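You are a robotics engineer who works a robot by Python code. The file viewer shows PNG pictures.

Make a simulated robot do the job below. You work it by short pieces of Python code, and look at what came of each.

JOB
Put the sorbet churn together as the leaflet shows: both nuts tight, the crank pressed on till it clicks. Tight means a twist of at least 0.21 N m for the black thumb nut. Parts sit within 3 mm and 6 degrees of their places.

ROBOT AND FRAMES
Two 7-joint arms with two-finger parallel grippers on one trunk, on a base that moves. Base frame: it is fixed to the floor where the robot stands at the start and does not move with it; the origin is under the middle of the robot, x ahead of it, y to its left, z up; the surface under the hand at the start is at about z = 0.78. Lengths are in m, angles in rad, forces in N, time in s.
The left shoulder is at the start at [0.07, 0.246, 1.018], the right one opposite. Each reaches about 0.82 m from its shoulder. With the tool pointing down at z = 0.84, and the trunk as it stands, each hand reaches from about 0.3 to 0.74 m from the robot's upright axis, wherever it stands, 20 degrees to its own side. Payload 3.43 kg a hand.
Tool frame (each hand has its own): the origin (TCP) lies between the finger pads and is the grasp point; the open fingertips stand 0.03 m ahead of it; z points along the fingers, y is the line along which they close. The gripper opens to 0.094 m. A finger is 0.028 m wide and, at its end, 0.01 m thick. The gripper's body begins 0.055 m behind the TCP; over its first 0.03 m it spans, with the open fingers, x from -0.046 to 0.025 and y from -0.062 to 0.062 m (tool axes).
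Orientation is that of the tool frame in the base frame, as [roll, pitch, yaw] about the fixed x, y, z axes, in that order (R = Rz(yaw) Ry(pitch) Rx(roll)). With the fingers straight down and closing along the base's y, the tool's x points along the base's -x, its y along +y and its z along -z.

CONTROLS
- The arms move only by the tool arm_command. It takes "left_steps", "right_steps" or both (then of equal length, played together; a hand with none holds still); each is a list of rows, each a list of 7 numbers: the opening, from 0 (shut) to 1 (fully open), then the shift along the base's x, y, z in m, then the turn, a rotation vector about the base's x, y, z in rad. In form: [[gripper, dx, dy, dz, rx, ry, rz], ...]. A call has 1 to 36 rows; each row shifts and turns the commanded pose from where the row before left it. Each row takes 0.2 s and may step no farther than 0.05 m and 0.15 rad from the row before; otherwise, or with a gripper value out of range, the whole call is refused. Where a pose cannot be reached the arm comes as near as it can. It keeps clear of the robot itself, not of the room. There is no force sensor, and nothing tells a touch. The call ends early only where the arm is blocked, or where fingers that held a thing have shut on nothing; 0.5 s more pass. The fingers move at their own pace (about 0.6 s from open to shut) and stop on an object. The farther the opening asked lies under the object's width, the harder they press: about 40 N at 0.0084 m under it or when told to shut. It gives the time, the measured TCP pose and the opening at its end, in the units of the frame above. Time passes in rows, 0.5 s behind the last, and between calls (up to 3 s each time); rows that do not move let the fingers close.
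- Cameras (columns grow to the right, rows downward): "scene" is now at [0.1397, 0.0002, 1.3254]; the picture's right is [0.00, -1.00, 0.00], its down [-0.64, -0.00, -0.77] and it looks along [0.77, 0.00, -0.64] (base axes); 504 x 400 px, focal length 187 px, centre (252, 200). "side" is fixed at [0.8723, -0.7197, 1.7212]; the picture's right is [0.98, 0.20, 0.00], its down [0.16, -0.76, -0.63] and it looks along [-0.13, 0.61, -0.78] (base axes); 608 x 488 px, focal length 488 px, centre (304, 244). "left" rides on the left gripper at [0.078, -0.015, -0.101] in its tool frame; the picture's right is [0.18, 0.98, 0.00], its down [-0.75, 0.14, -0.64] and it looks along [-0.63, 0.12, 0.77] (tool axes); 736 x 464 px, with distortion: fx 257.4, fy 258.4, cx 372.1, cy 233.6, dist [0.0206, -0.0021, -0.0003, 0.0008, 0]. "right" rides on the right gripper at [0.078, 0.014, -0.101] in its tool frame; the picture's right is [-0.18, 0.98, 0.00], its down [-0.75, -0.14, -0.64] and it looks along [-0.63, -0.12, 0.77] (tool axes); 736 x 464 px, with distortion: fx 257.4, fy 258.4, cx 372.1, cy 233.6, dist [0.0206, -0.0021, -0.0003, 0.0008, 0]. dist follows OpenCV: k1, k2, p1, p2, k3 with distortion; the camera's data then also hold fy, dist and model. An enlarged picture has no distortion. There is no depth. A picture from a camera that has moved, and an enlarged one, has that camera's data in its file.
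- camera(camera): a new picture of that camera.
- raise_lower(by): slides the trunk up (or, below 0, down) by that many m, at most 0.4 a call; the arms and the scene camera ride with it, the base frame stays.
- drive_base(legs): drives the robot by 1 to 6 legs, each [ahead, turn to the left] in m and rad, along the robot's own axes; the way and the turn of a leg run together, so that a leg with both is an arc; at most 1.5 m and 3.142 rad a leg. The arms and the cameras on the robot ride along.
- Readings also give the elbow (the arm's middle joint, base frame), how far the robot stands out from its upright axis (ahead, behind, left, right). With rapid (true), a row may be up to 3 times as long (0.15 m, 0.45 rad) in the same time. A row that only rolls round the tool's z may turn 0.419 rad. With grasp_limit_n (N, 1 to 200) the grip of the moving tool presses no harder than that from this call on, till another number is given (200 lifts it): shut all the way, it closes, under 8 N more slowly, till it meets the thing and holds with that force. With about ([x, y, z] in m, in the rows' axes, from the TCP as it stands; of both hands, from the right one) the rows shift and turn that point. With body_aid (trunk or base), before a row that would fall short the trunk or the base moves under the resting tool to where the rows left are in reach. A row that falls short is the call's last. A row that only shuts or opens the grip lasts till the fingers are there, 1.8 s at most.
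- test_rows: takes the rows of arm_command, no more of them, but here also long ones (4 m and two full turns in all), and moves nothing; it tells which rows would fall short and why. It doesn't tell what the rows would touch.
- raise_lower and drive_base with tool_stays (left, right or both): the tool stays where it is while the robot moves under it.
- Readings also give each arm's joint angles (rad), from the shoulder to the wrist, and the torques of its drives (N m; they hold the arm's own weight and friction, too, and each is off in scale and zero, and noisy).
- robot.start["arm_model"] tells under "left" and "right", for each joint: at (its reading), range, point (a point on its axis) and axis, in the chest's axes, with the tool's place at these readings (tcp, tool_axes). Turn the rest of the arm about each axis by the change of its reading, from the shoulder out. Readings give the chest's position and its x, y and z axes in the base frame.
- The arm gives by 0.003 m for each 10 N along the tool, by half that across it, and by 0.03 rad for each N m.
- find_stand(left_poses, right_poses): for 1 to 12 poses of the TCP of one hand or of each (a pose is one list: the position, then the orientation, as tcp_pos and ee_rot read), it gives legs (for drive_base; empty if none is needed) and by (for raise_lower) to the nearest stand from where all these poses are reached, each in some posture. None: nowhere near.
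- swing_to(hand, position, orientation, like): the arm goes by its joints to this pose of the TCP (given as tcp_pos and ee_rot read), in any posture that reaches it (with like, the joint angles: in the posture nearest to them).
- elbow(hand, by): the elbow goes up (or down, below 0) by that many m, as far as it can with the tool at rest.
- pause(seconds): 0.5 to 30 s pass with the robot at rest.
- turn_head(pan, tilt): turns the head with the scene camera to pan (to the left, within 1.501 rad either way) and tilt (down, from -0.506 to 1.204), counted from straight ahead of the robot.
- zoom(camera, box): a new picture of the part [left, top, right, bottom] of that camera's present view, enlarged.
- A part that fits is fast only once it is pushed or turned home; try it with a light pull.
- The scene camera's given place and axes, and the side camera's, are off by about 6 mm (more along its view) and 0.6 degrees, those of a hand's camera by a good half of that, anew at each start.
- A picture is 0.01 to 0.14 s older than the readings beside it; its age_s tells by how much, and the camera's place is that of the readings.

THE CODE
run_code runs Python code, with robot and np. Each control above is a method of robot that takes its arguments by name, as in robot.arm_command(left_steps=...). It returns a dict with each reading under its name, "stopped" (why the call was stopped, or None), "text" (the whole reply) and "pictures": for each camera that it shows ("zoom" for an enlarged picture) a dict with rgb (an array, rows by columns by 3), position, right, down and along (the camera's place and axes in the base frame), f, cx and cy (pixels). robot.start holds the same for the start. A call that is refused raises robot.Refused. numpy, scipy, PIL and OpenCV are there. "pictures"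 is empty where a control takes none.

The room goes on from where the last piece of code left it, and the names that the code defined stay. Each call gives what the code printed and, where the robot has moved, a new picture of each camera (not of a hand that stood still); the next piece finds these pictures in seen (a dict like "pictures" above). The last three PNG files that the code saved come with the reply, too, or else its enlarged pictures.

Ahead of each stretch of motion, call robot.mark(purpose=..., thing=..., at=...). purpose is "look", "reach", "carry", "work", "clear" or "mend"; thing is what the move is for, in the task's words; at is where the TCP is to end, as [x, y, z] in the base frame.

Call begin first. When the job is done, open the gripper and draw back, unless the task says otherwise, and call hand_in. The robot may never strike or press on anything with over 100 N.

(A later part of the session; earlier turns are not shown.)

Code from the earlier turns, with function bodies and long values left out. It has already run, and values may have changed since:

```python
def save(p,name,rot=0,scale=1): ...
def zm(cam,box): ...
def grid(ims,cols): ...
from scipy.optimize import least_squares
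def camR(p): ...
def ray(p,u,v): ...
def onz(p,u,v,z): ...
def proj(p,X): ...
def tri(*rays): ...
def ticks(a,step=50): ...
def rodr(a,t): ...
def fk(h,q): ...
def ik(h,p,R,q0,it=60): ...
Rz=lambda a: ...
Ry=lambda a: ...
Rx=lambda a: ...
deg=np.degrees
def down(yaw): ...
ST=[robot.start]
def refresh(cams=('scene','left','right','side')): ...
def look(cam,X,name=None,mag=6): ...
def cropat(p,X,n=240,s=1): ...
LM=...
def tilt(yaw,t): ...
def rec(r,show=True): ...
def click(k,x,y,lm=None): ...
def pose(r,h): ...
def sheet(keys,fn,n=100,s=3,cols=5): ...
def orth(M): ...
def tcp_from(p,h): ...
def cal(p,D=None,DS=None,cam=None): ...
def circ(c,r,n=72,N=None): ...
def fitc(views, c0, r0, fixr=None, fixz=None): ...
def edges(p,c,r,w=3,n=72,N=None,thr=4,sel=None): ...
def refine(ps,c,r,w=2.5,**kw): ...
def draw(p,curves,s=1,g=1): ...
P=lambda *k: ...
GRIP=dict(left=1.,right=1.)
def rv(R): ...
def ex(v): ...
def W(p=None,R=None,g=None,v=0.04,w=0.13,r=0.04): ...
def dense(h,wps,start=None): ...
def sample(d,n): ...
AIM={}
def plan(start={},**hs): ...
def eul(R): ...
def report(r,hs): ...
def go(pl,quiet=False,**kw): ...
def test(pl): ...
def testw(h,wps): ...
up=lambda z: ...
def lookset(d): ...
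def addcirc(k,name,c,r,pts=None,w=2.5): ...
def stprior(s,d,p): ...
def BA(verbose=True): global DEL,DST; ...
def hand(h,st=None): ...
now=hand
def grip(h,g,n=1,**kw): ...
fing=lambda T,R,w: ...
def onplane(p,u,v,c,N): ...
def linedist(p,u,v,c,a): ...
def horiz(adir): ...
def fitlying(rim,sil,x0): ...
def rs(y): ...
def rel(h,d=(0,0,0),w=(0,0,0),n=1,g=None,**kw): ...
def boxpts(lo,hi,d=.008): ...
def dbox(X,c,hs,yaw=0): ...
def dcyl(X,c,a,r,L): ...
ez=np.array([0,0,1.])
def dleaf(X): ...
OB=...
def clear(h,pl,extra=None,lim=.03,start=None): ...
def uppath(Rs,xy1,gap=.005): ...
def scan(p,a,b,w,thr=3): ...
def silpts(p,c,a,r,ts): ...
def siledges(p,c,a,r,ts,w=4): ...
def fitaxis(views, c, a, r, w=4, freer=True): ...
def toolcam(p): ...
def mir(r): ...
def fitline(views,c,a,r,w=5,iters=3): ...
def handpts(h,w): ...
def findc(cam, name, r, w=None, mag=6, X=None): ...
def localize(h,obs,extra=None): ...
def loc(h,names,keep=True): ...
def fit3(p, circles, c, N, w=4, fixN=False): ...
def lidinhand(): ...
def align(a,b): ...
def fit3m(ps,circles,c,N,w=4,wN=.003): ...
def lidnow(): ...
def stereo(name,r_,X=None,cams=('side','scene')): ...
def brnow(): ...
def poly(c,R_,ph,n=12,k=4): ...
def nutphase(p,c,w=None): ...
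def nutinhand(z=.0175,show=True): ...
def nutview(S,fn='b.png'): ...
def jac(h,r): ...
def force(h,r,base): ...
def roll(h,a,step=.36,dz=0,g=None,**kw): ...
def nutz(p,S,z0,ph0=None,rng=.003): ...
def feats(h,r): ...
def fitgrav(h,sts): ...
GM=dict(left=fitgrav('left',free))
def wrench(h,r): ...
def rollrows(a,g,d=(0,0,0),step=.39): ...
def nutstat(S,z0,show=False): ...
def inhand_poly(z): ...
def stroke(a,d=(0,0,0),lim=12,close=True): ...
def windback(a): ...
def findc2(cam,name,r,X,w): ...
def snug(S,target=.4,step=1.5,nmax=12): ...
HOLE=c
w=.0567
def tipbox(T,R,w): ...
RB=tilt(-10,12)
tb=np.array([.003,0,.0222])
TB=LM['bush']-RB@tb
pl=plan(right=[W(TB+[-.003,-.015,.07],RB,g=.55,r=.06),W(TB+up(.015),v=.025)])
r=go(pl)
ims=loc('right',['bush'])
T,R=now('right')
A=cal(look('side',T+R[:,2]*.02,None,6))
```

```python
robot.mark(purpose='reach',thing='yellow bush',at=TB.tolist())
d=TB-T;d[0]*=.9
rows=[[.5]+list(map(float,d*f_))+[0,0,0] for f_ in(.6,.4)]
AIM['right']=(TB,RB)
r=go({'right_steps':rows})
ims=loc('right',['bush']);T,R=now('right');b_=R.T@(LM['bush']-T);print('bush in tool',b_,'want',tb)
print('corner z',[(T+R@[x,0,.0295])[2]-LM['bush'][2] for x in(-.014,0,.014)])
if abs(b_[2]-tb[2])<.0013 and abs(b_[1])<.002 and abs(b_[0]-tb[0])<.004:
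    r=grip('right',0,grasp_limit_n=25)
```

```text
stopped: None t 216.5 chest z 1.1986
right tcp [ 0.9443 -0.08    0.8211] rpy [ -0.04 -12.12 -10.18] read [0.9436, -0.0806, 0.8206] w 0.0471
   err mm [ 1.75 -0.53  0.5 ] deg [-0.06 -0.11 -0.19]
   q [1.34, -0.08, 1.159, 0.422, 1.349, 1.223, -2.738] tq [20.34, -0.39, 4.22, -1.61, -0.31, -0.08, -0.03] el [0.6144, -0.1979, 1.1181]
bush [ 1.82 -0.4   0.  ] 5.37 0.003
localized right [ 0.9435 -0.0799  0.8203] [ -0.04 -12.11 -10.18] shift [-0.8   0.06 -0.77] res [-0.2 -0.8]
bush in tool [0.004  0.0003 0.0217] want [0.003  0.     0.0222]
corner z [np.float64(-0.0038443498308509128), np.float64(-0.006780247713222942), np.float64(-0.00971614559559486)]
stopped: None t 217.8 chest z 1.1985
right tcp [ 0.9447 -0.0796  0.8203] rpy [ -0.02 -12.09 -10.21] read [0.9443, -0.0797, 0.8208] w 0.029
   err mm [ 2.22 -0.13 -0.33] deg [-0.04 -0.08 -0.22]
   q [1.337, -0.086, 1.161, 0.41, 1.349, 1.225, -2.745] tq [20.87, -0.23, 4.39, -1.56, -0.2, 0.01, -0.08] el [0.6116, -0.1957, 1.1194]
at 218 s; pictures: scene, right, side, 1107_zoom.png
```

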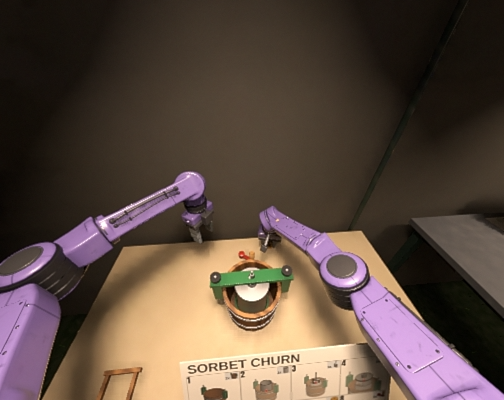

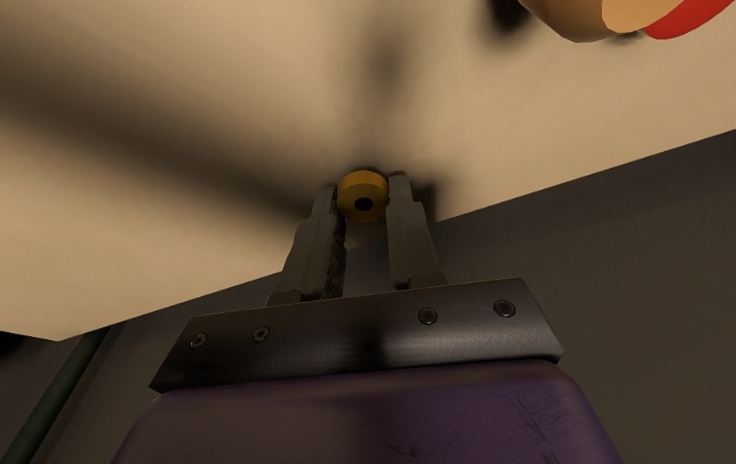

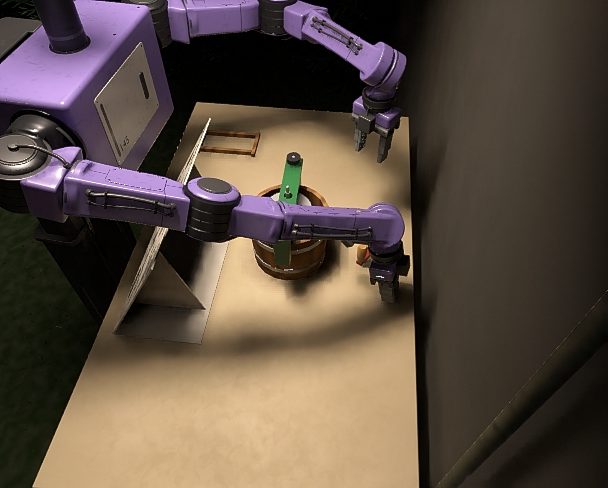

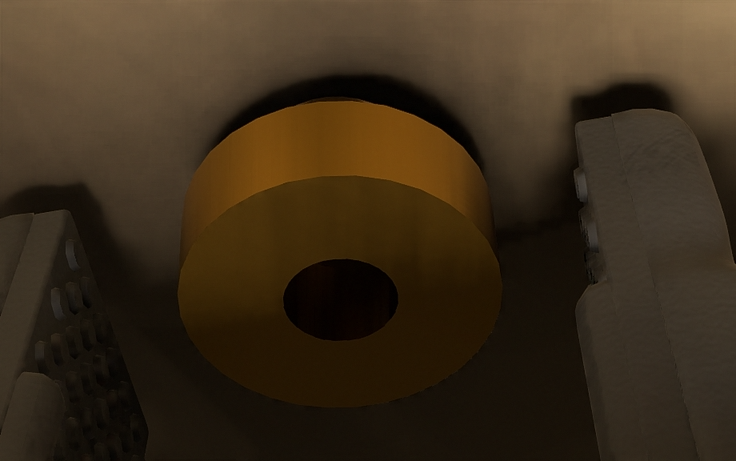

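```python
def bushinhand(c0,N0,show=True):
    T,R=now('right');p0=look('right',T+R@c0,'bushh',6);q=toolcam(p0)
    c,N,e,n=fit3(q,[(0,.0053),(0,.01495)],c0,N0,w=12)
    c,N,e,n=fit3(q,[(0,.0053),(0,.01495)],c,N,w=4)
    print('bush in tool',c,N,deg(np.arctan2(N[0],-N[2])),deg(np.arcsin(N[1])),e,n)
    return c,N,draw(q,[circ(c,.0053,24,N),circ(c,.01495,48,N),circ(c-N*.01,.01495,48,N),circ(c-N*.0193,.0085,24,N)],g=.55)
T,R=now('right');bc,bN,im=bushinhand(b_,R.T@ez);save(im,'a.png');print(R.T@ez)
del OB['bush']
RP=tilt(-42,12);RP=align(RP@bN,ez)@RP
TP=LM['dtop']+[.0002,.0002,.0193+.006]-RP@bc;print(TP,eul(RP))
held=np.r_[circ(bc,.015,12,bN),circ(bc-bN*.0193,.009,12,bN)]
pl=plan(right=[W(T+[-.003,0,.05],v=.025,r=.025),W([.885,-.05,1.08],tilt(-22,12),r=.1),W(TP+[0.0,0,.035],RP,r=.03),W(TP,v=.02)]);clear('right',pl,held);test(pl)
```

```text
bush in tool [ 0.0044 -0.0002  0.0209] [-0.2081 -0.0026 -0.9781] -12.01007560096467 -0.14910412673952486 0.022701280094652304 [72, 56]
[-0.2094 -0.0004 -0.9778]
[ 0.701  -0.0003  1.0468] [ -0.15 -12.01 -41.97]
clear: {('fing', 'table'): (0.0123, 0), ('body', 'wall'): (0.025, 0), ('held', 'table'): (0.0039, 0), ('held', 'shaft'): (0.0071, 14), ('fing', 'shaft'): (0.0148, 14)}
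15 rows: every row is in reach
at 218 s; pictures: scene, side, a.png
```

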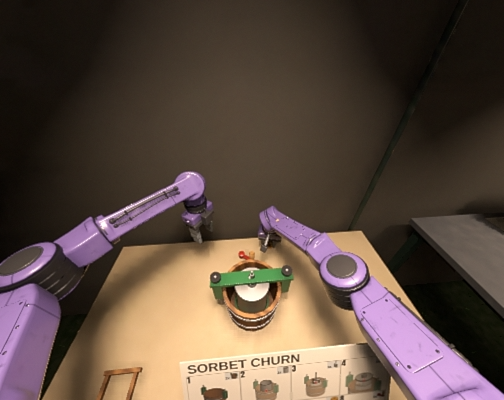

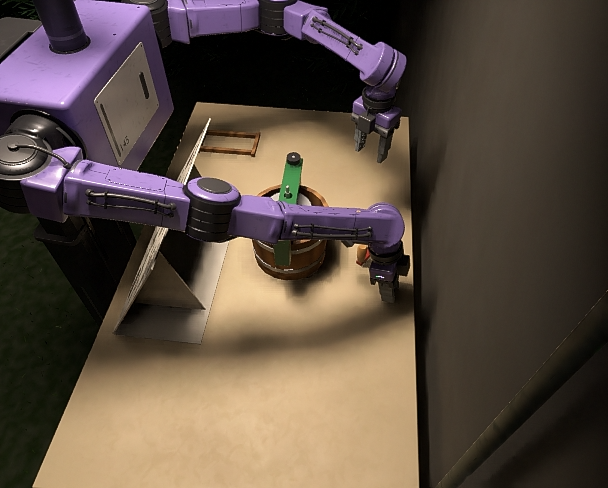

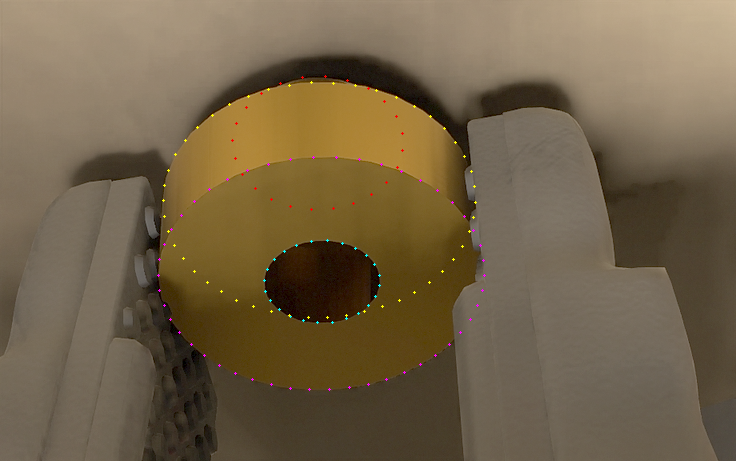

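```python
robot.mark(purpose='carry',thing='yellow bush',at=TP.tolist())
r=go(pl)
def bushnow():
    global bc,bN
    bc,bN,im=bushinhand(bc,bN);save(im,'a.png')
    T,R=now('right');c0=T+R@bc;N0=R@bN
    A=cal(look('side',c0+up(-.02),'bushs',6))
    c,N,e,n=fit3(A,[(0,.0053),(0,.01495)],c0,N0,w=8,fixN=True)
    print('hand says',c0,N0,'side',c,e,n)
    save(cropat(dict(A,rgb=draw(A,[circ(c,.0053,12,N),circ(c,.01495,24,N),circ(c-N*.01,.01495,24,N),circ(LM['dtop'],.0026,8)],g=.6)),c0+up(-.02),300,3)[0],'b.png')
    return c0,N0,c,A
c0,N0,c,A=bushnow()
```

```text
stopped: None t 221.2 chest z 1.1977
right tcp [ 0.7017 -0.0002  1.048 ] rpy [ -0.19 -12.08 -41.73] read [0.7012, -0.0009, 1.0481] w 0.029
   err mm [0.67 0.11 1.24] deg [-0.07 -0.02  0.23]
   q [2.004, 0.25, 1.269, 1.81, 1.246, 1.717, -1.461] tq [14.04, 2.11, 9.2, -2.14, -0.37, 0.08, -0.04] el [0.604, -0.2957, 1.3096]
bush in tool [ 0.0044 -0.0002  0.0209] [-0.2105 -0.0004 -0.9776] -12.151914525885077 -0.02061965691052971 0.028498261267167688 [65, 60]
hand says [ 0.7016 -0.0004  1.0267] [0.0029 0.0013 1.    ] side [0.701  0.0031 1.0217] 0.0842376128737804 [72, 35]
at 221 s; pictures: scene, right, side, a.png, b.png
```

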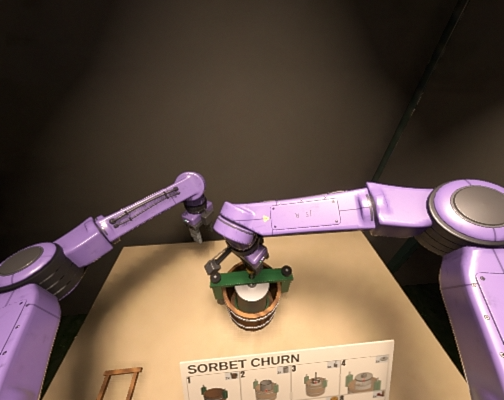

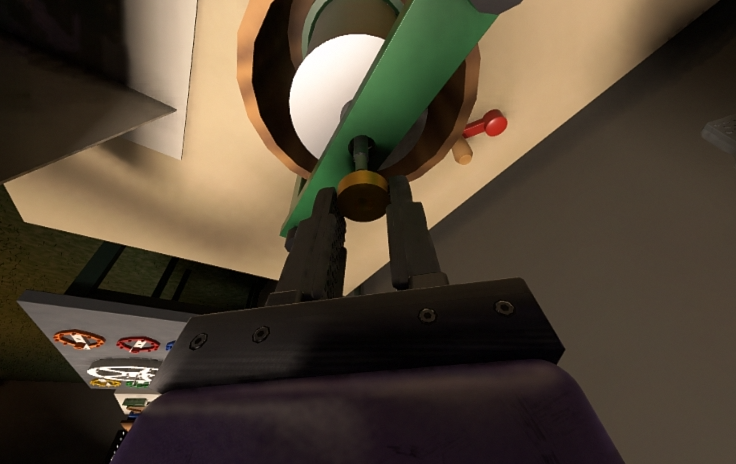

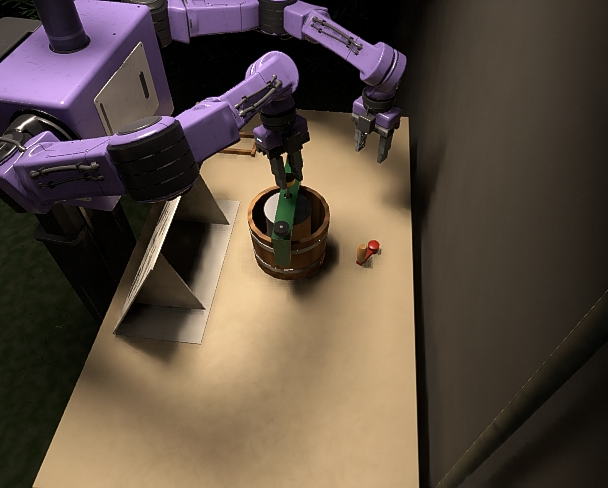

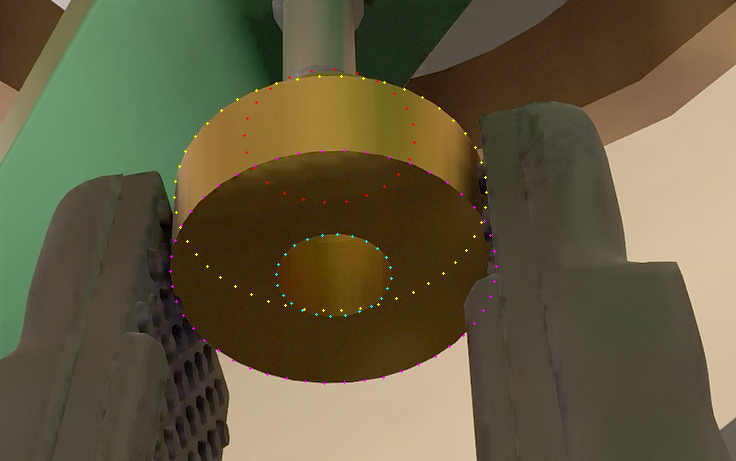

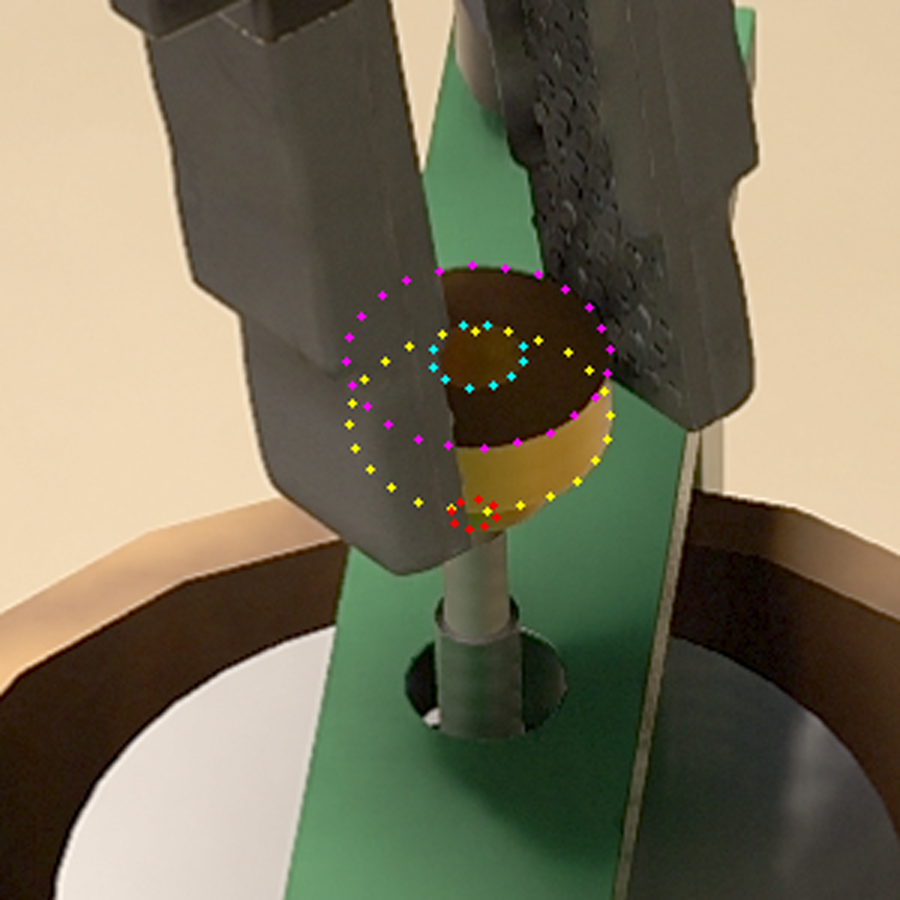

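```python
def fuse(h,c0,c,A,X,rX,w=14):
    H=cal(look(h,X,'hole',6))
    cx,_,e=refine([H],X,rX,w=w,fixz=X[2],fixr=rX);cx,r_,e=refine([H],cx,rX,w=3,fixz=X[2]);print('seen',cx-X,r_,e)
    u1=c-A['position'];u1/=np.linalg.norm(u1);u2=cx-H['position'];u2/=np.linalg.norm(u2)
    s=least_squares(lambda d:np.r_[np.cross(u1,c0+d-c),np.cross(u2,X-d-cx)]*1e3,np.zeros(3),x_scale=1e-3)
    print('shift',s.x,'res',s.fun.round(2),'part at',c0+s.x)
    save(draw(H,[circ(cx,r_,32)],g=.55),'c.png');return c0+s.x
cb=fuse('right',c0,c,A,HOLE,.0094);print('to shaft',LM['dtop']-cb,'to hole',HOLE-cb)
free=[0,1,2,28,29,32,33,37,38,40,41,44,50,60,70,80,90,100,109,110,111,112,len(ST)-1]
GM['right']=fitgrav('right',free)
for i in free[-6:]:print(i,wrench('right',ST[i]))
```

```text
seen [ 0.0007 -0.0011  0.    ] 0.009568506479435555 0.06563169108817803
shift [ 0.0001  0.0002 -0.0019] res [-0.04  0.07  0.08 -0.03  0.09 -0.06] part at [ 0.7017 -0.0002  1.0248]
to shaft [-0.001  -0.0005 -0.0246] to hole [-0.0003  0.0003 -0.0527]
rms [0.2602 0.3239 0.1704 0.2079 0.0693 0.0493 0.0258] scale [ 0.0298 -0.008   0.0348 -0.0922  0.0056 -0.0036  0.0003] zero [ 0.135   0.5232  0.0388  0.2954 -0.0385  0.0003 -0.056 ]
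100 [-0.44  0.47  0.38 -0.13 -0.08 -0.05]
109 [ 1.    0.27 -0.66  0.02  0.09 -0.  ]
110 [-1.31  0.12  0.09 -0.11 -0.4  -0.02]
111 [ 1.28  0.29 -0.32 -0.01  0.34  0.03]
112 [-0.13 -0.2   0.36  0.07  0.09  0.02]
114 [ 0.61 -0.6   0.25  0.11  0.14  0.  ]
at 221 s; pictures: c.png
```

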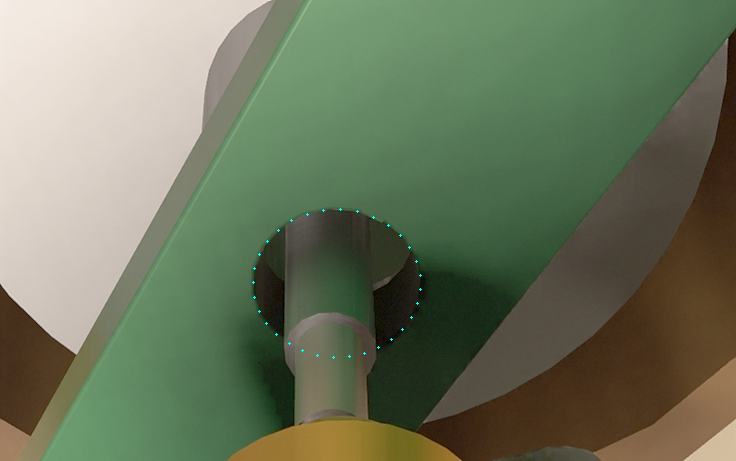

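```python
T,R=now('right');robot.mark(purpose='carry',thing='yellow bush',at=(T+up(-.043)).tolist())
rows=[[0,-.0003,0,-.007,0,0,0],[0,-.0001,0,-.008,0,0,0],[0,0,0,-.006,0,0,0],[0,0,0,-.005,0,0,0]]
AIM['right']=(T+up(-.026),R);r=go({'right_steps':rows});print(wrench('right',r))
c0,N0,c,A=bushnow();cb=fuse('right',c0,c,A,HOLE,.0094);print('to hole',HOLE-cb)
```

```text
stopped: None t 222.3 chest z 1.1977
right tcp [0.7005 0.     1.0217] rpy [ -0.19 -12.09 -41.83] read [0.6992, -0.0006, 1.0222] w 0.029
   err mm [-1.21  0.19 -0.34] deg [-0.01 -0.01 -0.1 ]
   q [1.96, 0.244, 1.241, 1.822, 1.215, 1.674, -1.415] tq [14.19, 1.79, 8.85, -2.08, -0.37, 0.1, -0.07] el [0.6069, -0.2897, 1.296]
[-0.4  -0.98  0.84  0.25 -0.02  0.02]
bush in tool [ 0.0045 -0.0002  0.0209] [-0.2109 -0.0001 -0.9775] -12.174747842132536 -0.005778908361921425 0.020382686263531458 [69, 58]
hand says [ 0.7004 -0.0002  1.0004] [0.0032 0.0014 1.    ] side [0.6993 0.0014 0.9976] 0.08885208113835899 [66, 42]
seen [0.0005 0.0001 0.    ] 0.009408298550266463 0.08158431052620284
shift [-0.0004 -0.0005 -0.0006] res [ 0.06 -0.09 -0.1   0.03 -0.12  0.09] part at [ 0.6999 -0.0007  0.9998]
to hole [ 0.0014  0.0008 -0.0277]
at 222 s; pictures: scene, right, side, a.png, b.png, c.png
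```

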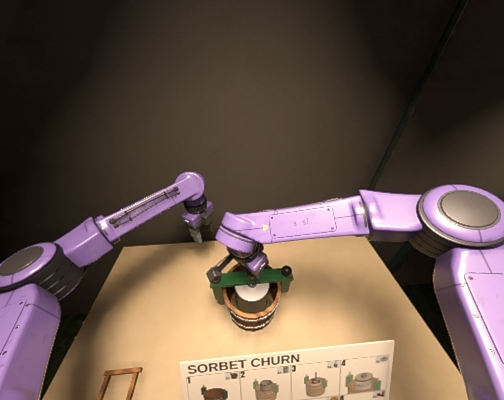

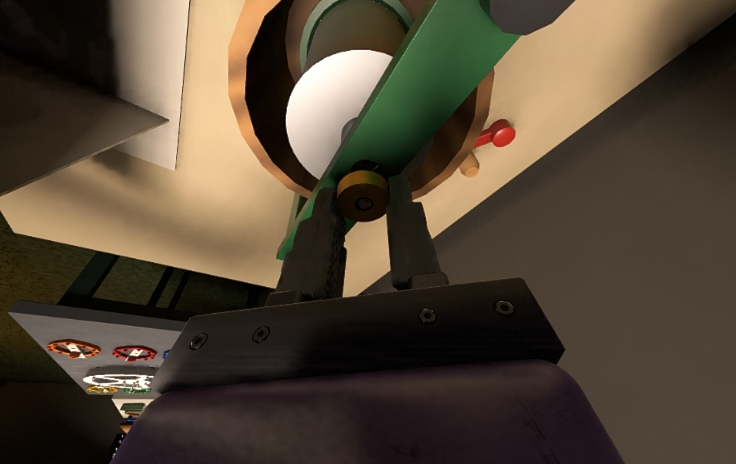

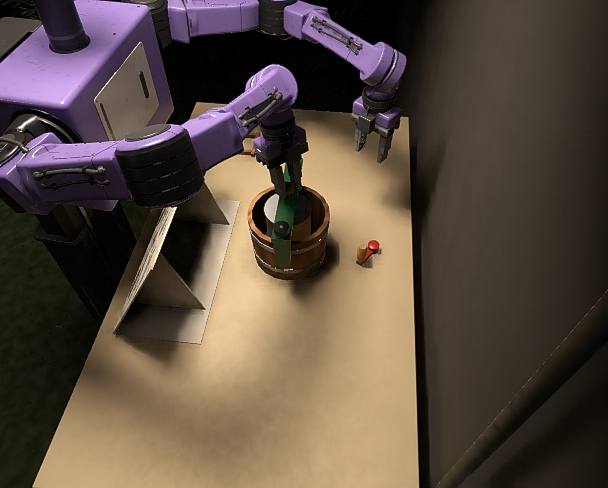

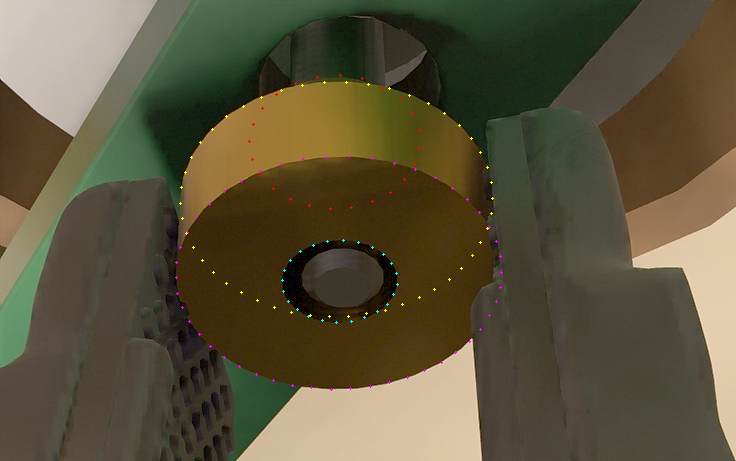

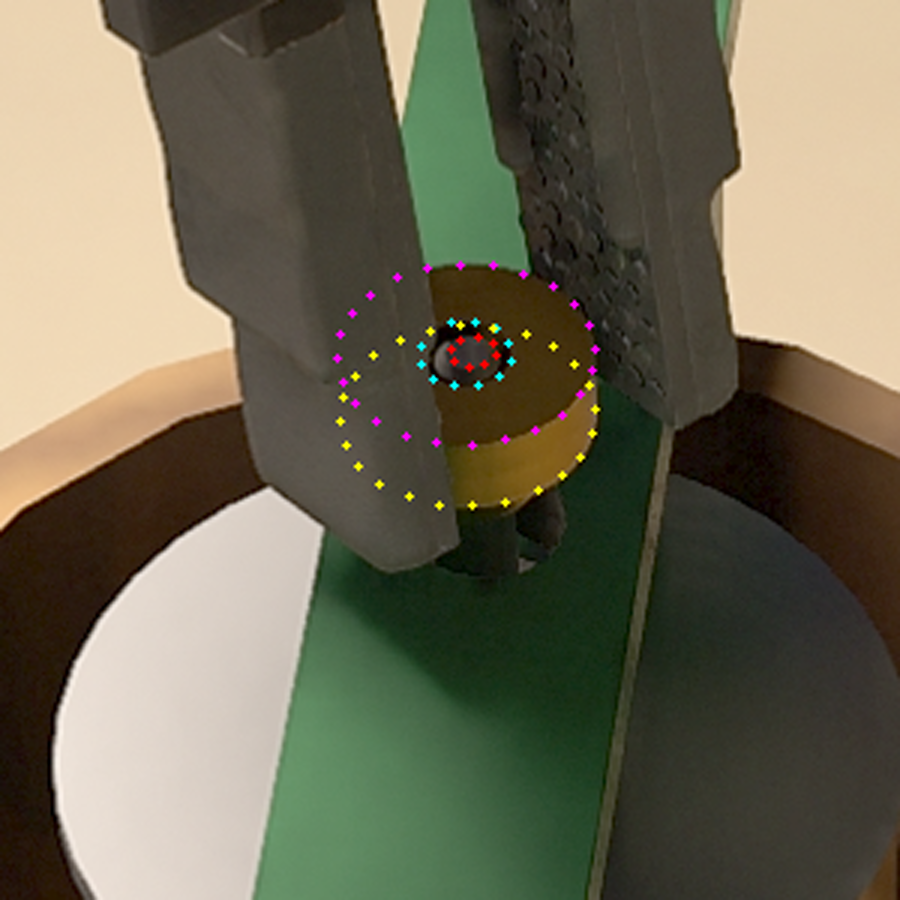

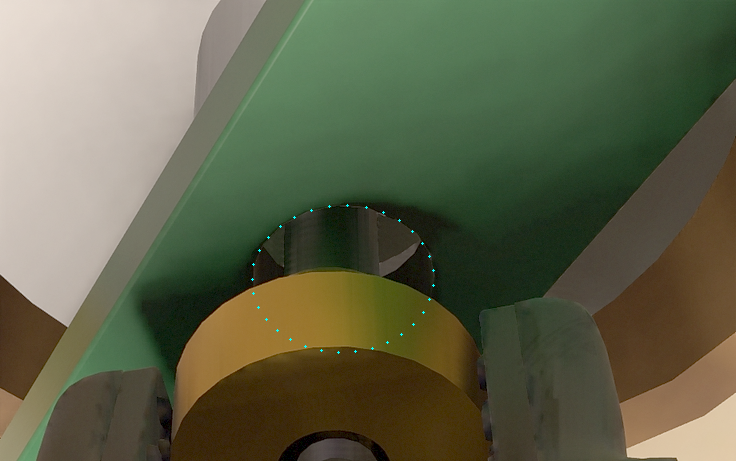

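```python
T,R=now('right')
rows=[[0,.0011,.0006,-.004,0,0,0],[0,.0001,0,-.0045,0,0,0],[0,0,0,-.0045,0,0,0],[0,0,0,-.0035,0,0,0]]
AIM['right']=(T+[.0014,.0008,-.0165],R);r=go({'right_steps':rows});print(wrench('right',r))
c0,N0,c,A=bushnow();print('side ray at hole y',onplane(A,*proj(A,c)[0],HOLE,np.array([0,1.,0])))
```

```text
stopped: None t 223.4 chest z 1.1977
right tcp [0.7009 0.0009 1.0057] rpy [ -0.08 -12.09 -41.7 ] read [0.7002, 0.0002, 1.0062] w 0.029
   err mm [-0.95  0.04  0.54] deg [ 0.08 -0.07  0.15]
   q [1.93, 0.232, 1.225, 1.817, 1.196, 1.649, -1.393] tq [13.4, 2.17, 8.52, -1.61, -0.36, -0.01, 0.0] el [0.6117, -0.2896, 1.292]
[ 0.08 -0.01  2.6  -0.09  0.13  0.01]
bush in tool [ 0.0045 -0.0002  0.0209] [-0.2108 -0.0008 -0.9775] -12.170394401956107 -0.04616367006883954 0.022826540469291813 [47, 51]
hand says [0.7008 0.0007 0.9844] [ 0.0014 -0.0005  1.    ] side [ 0.7062 -0.0235  1.009 ] 0.17948828722065635 [44, 32]
side ray at hole y [0.7004 0.0002 0.9848]
at 223 s; pictures: scene, right, side, a.png, b.png
```

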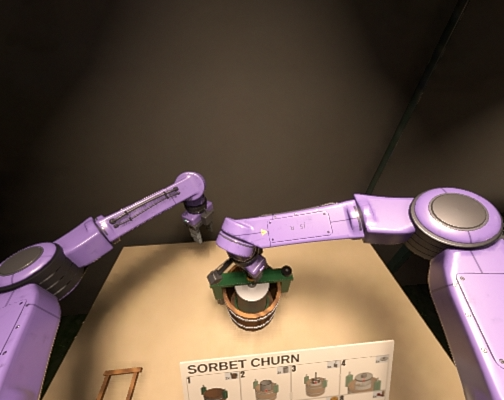

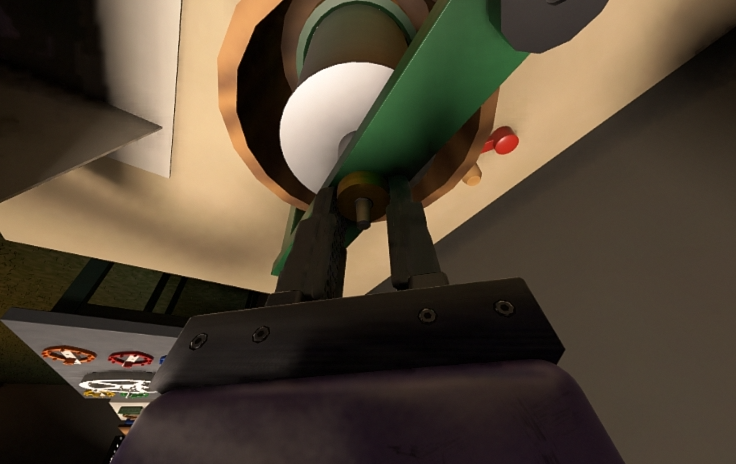

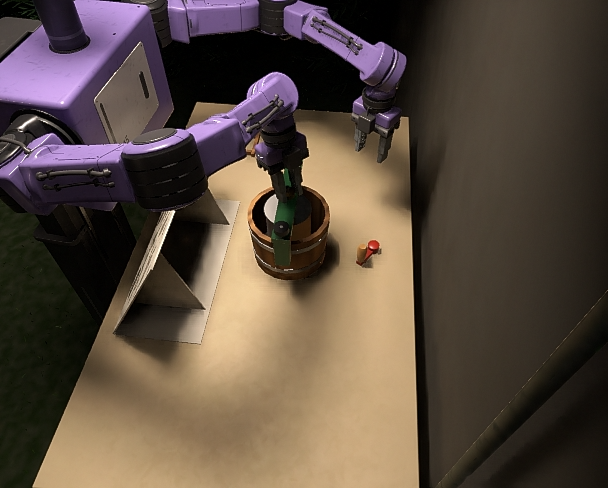

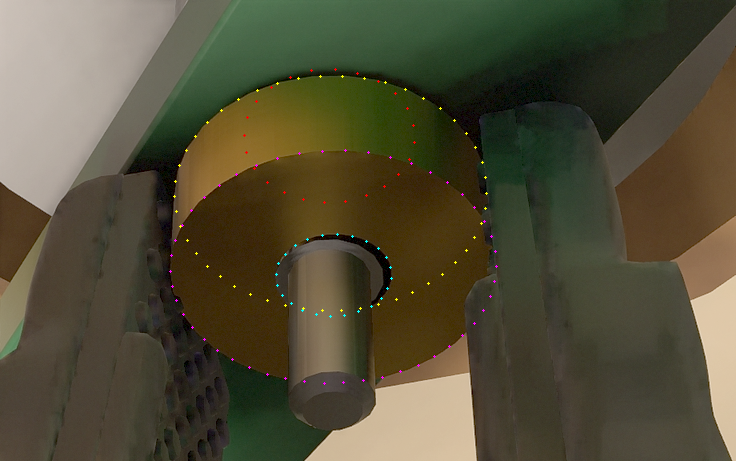

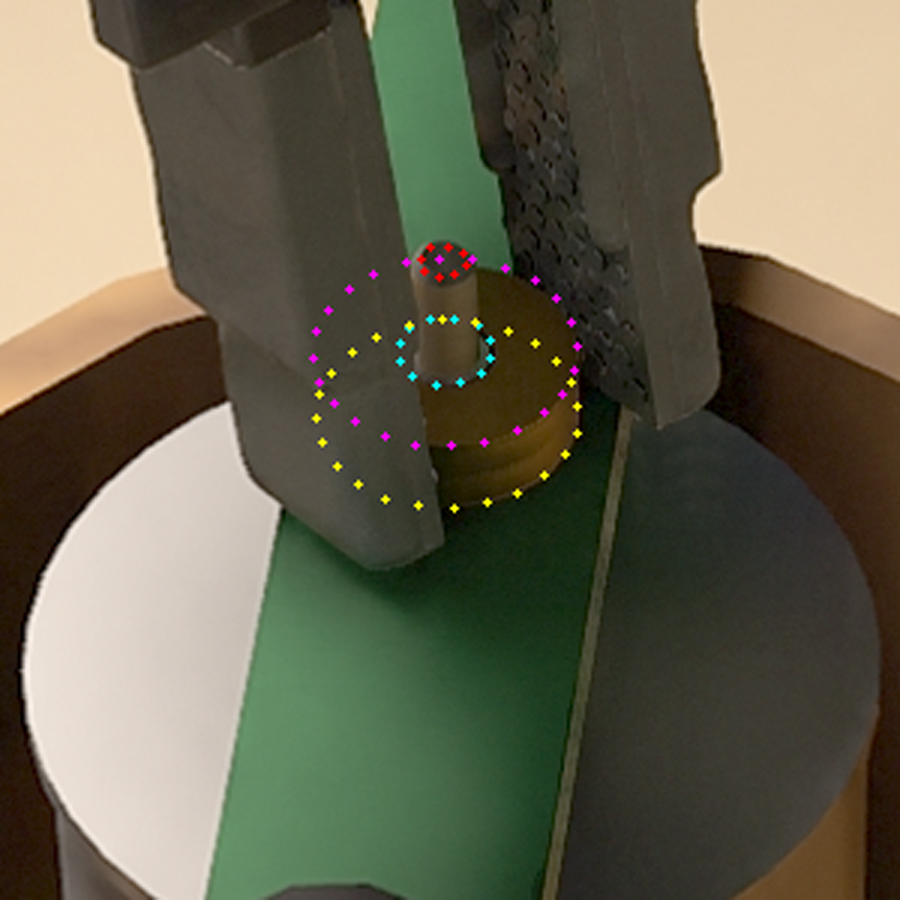

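```python
r=rel('right',(.0004,0,-.0023),n=1);print(wrench('right',r))
c0,N0,c,A=bushnow();print('side ray at hole y',onplane(A,*proj(A,c)[0],HOLE,np.array([0,1.,0])))
```

```text
stopped: None t 224.0 chest z 1.1982
right tcp [0.7009 0.0008 1.0057] rpy [  0.03 -12.01 -41.8 ] read [0.7002, 0.0001, 1.0062] w 0.029
   err mm [-0.45 -0.1   2.22] deg [ 0.13 -0.01 -0.08]
   q [1.929, 0.232, 1.223, 1.813, 1.196, 1.646, -1.395] tq [11.89, 0.76, 6.95, -1.81, -0.27, -0.17, -0.05] el [0.6117, -0.2896, 1.292]
[-2.12 -3.18  7.97  0.42 -0.2   0.09]
bush in tool [ 0.0045 -0.0002  0.0209] [-0.2105 -0.0011 -0.9776] -12.153916674861673 -0.06082077960947118 0.02277918512829779 [46, 51]
hand says [0.7008 0.0007 0.9843] [ 0.0009 -0.0028  1.    ] side [ 0.704  -0.0159  1.0009] 0.1814646754292222 [37, 30]
side ray at hole y [0.7001 0.0002 0.9844]
at 224 s; pictures: scene, side, a.png, b.png
```

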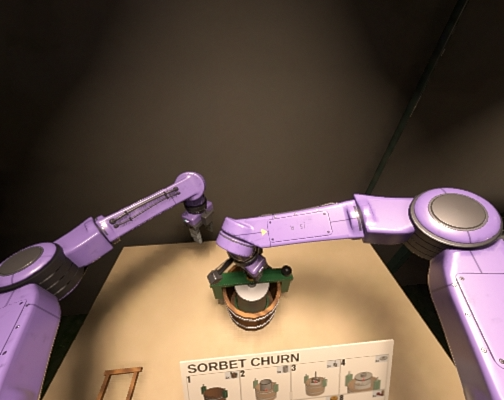

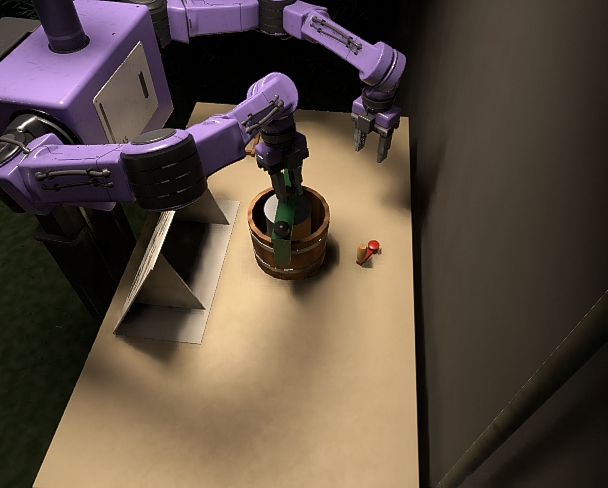

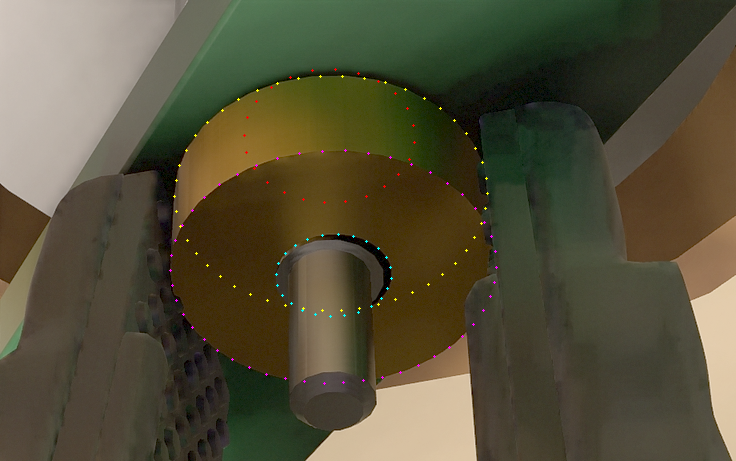

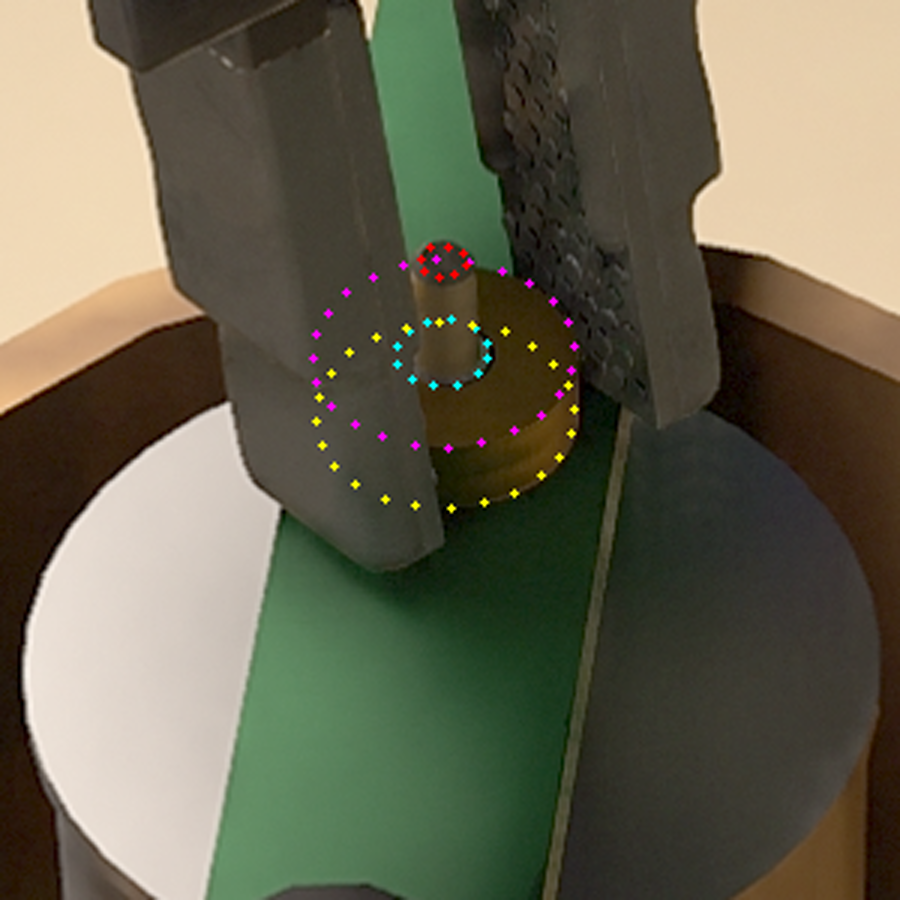

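```python
T,R=now('right');end=[.70,-.39,1.0]
robot.mark(purpose='clear',thing='yellow bush',at=end)
GRIP['right']=.52
pl=plan(right=[W(T+up(.075),v=.025,r=.035),W([.72,-.2,1.075],r=.08),W(end,tilt(-42,5))]);GRIP['right']=0
clear('right',pl);pl['right_steps']=[[.42,0,0,.0025,0,0,0],[.52,0,0,0,0,0,0]]+pl['right_steps']
t=robot.test_rows(**pl)['text'];print(t)
if 'every row' in t:
    r=go(pl,grasp_limit_n=200)
    Y,ims=stereo('dtop',.0026);LM['dtop']=Y
    X=np.r_[HOLE[:2],.983];A=cal(look('side',X,'shaft',6));B=cal(look('scene',X,'shaft',6))
    c,N,e,n=fit3m([A,B],[(0,.01495)],X,ez,w=6);print('bush top',c,N,e,n);BUSH=c
    cur=[circ(c,.01495,16,N),circ(c-N*.01,.01495,16,N)]
    save(np.hstack([cropat(dict(q,rgb=draw(q,cur,g=.7)),X,200,3)[0] for q in(A,B)]),'a.png')
```

```text
clear: {('fing', 'shaft'): (0.0181, 1), ('fing', 'bridge'): (0.0066, 0)}
every row is in reach
stopped: None t 227.8 chest z 1.1984
right tcp [ 0.7008 -0.3908  0.998 ] rpy [  0.08  -4.97 -42.08] read [0.7003, -0.3908, 0.9981] w 0.0489
   err mm [ 0.83 -0.77 -1.99] deg [ 0.08 -0.03 -0.07]
   q [2.306, 1.461, 0.771, 2.061, 0.983, 1.747, -2.372] tq [9.37, -6.04, 9.08, -0.36, -0.28, 0.19, -0.02] el [0.3903, -0.5326, 1.2195]
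dtop [0.7008 0.0005 1.0001] [0.0001, 0.0001]
bush top [0.701  0.0007 0.9822] [-0.0007 -0.0072  1.    ] 0.09306983439538644 [70, 70]
at 228 s; pictures: scene, right, side, a.png
```

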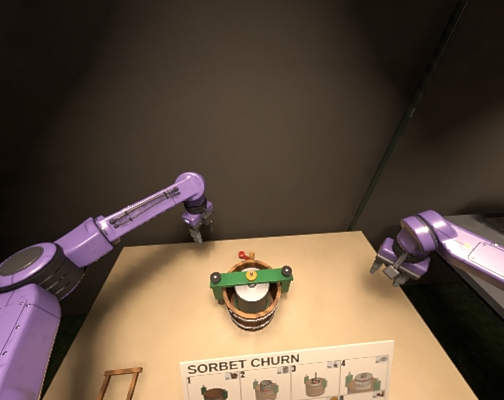

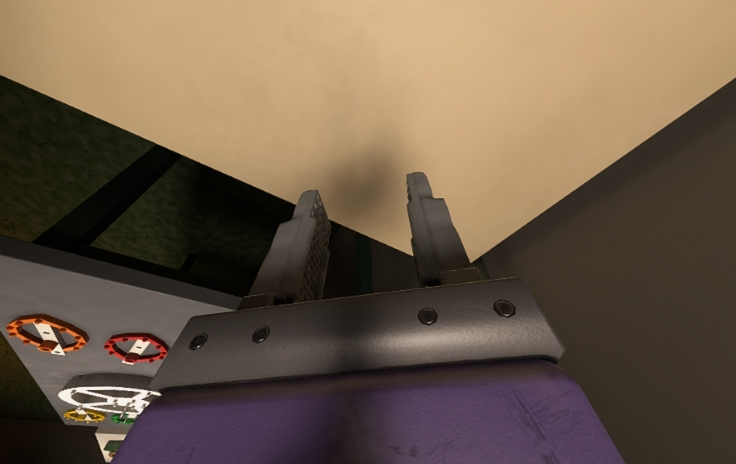

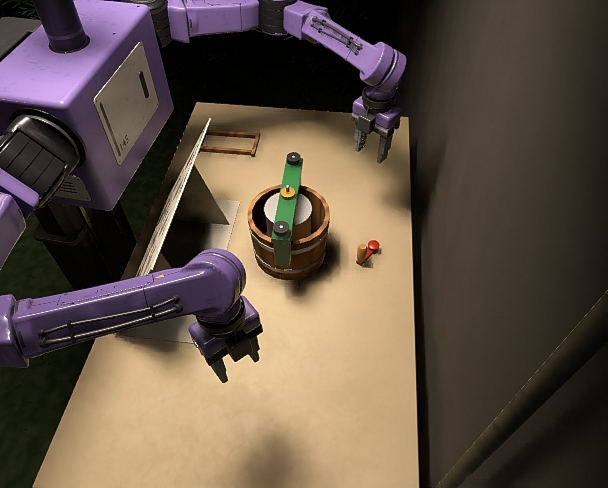

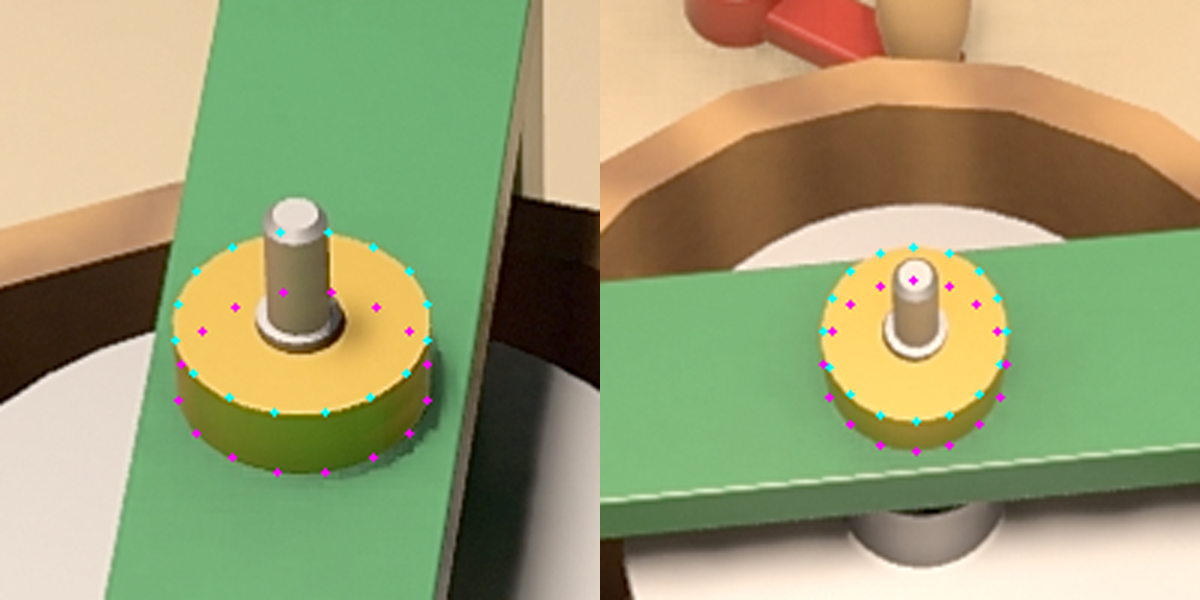

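```python
OB['bush']=lambda X:dcyl(X,np.r_[BUSH[:2],.972],ez,.015,.010)
RC=down(-118.9);tc=np.array([0,0,.0135]);TC=LM['chub']-RC@tc
pl=plan(left=[W(TC+[-.003,.012,.085],RC,g=.52,r=.06),W(TC+up(.02),v=.025)]);clear('left',pl)
t=robot.test_rows(**pl)['text'];print(t)
robot.mark(purpose='reach',thing='crank',at=TC.tolist())
if 'every row' in t:
    r=go(pl)
    def crankinhand(c0,N0,w=14):
        T,R=now('left');p0=look('left',T+R@(c0-N0*.004),'crh',5);q=toolcam(p0)
        c,N,e,n=fit3(q,[(0,.014)],c0,N0,w=w,fixN=True)
        c,N,e,n=fit3(q,[(0,.014)],c,N,w=4)
        print('hub in tool',c,N,deg(np.arctan2(N[0],-N[2])),deg(np.arcsin(N[1])),e,n)
        return c,N,draw(q,[circ(c,.014,48,N),circ(c-N*.02,.014,48,N)],g=.55)
    T,R=now('left');print('pred',R.T@(LM['chub']-T))
    cc,cN,im=crankinhand(R.T@(LM['chub']-T),R.T@ez);save(im,'b.png')
    A=cal(look('side',T+R[:,2]*.02,None,6));save(draw(A,tipbox(T,R,r['left_gripper_width']),2,g=.55),'a.png')
```

```text
clear: {('fing', 'crank'): (0.0111, 8), ('fing', 'table'): (0.0224, 8)}
every row is in reach
stopped: None t 230.2 chest z 1.1978
left tcp [0.8988 0.0456 0.8324] rpy [   0.01    0.09 -118.85] read [0.8987, 0.0462, 0.8322] w 0.0484
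   err mm [-0.01  0.97 -0.05] deg [ 0.08 -0.05  0.05]
   q [1.265, -0.051, 1.581, 0.51, -1.283, -1.569, -1.025] tq [17.96, -2.05, 3.48, 1.12, -0.14, 0.01, -0.09] el [0.6139, 0.1989, 1.1124]
pred [-0.0009  0.0005  0.0334]
hub in tool [-0.0025 -0.0004  0.0339] [ 0.0049  0.0019 -1.    ] 0.2833267778397884 0.10997645180656583 0.022788570911348727 [61]
at 230 s; pictures: scene, left, side, b.png, a.png
```

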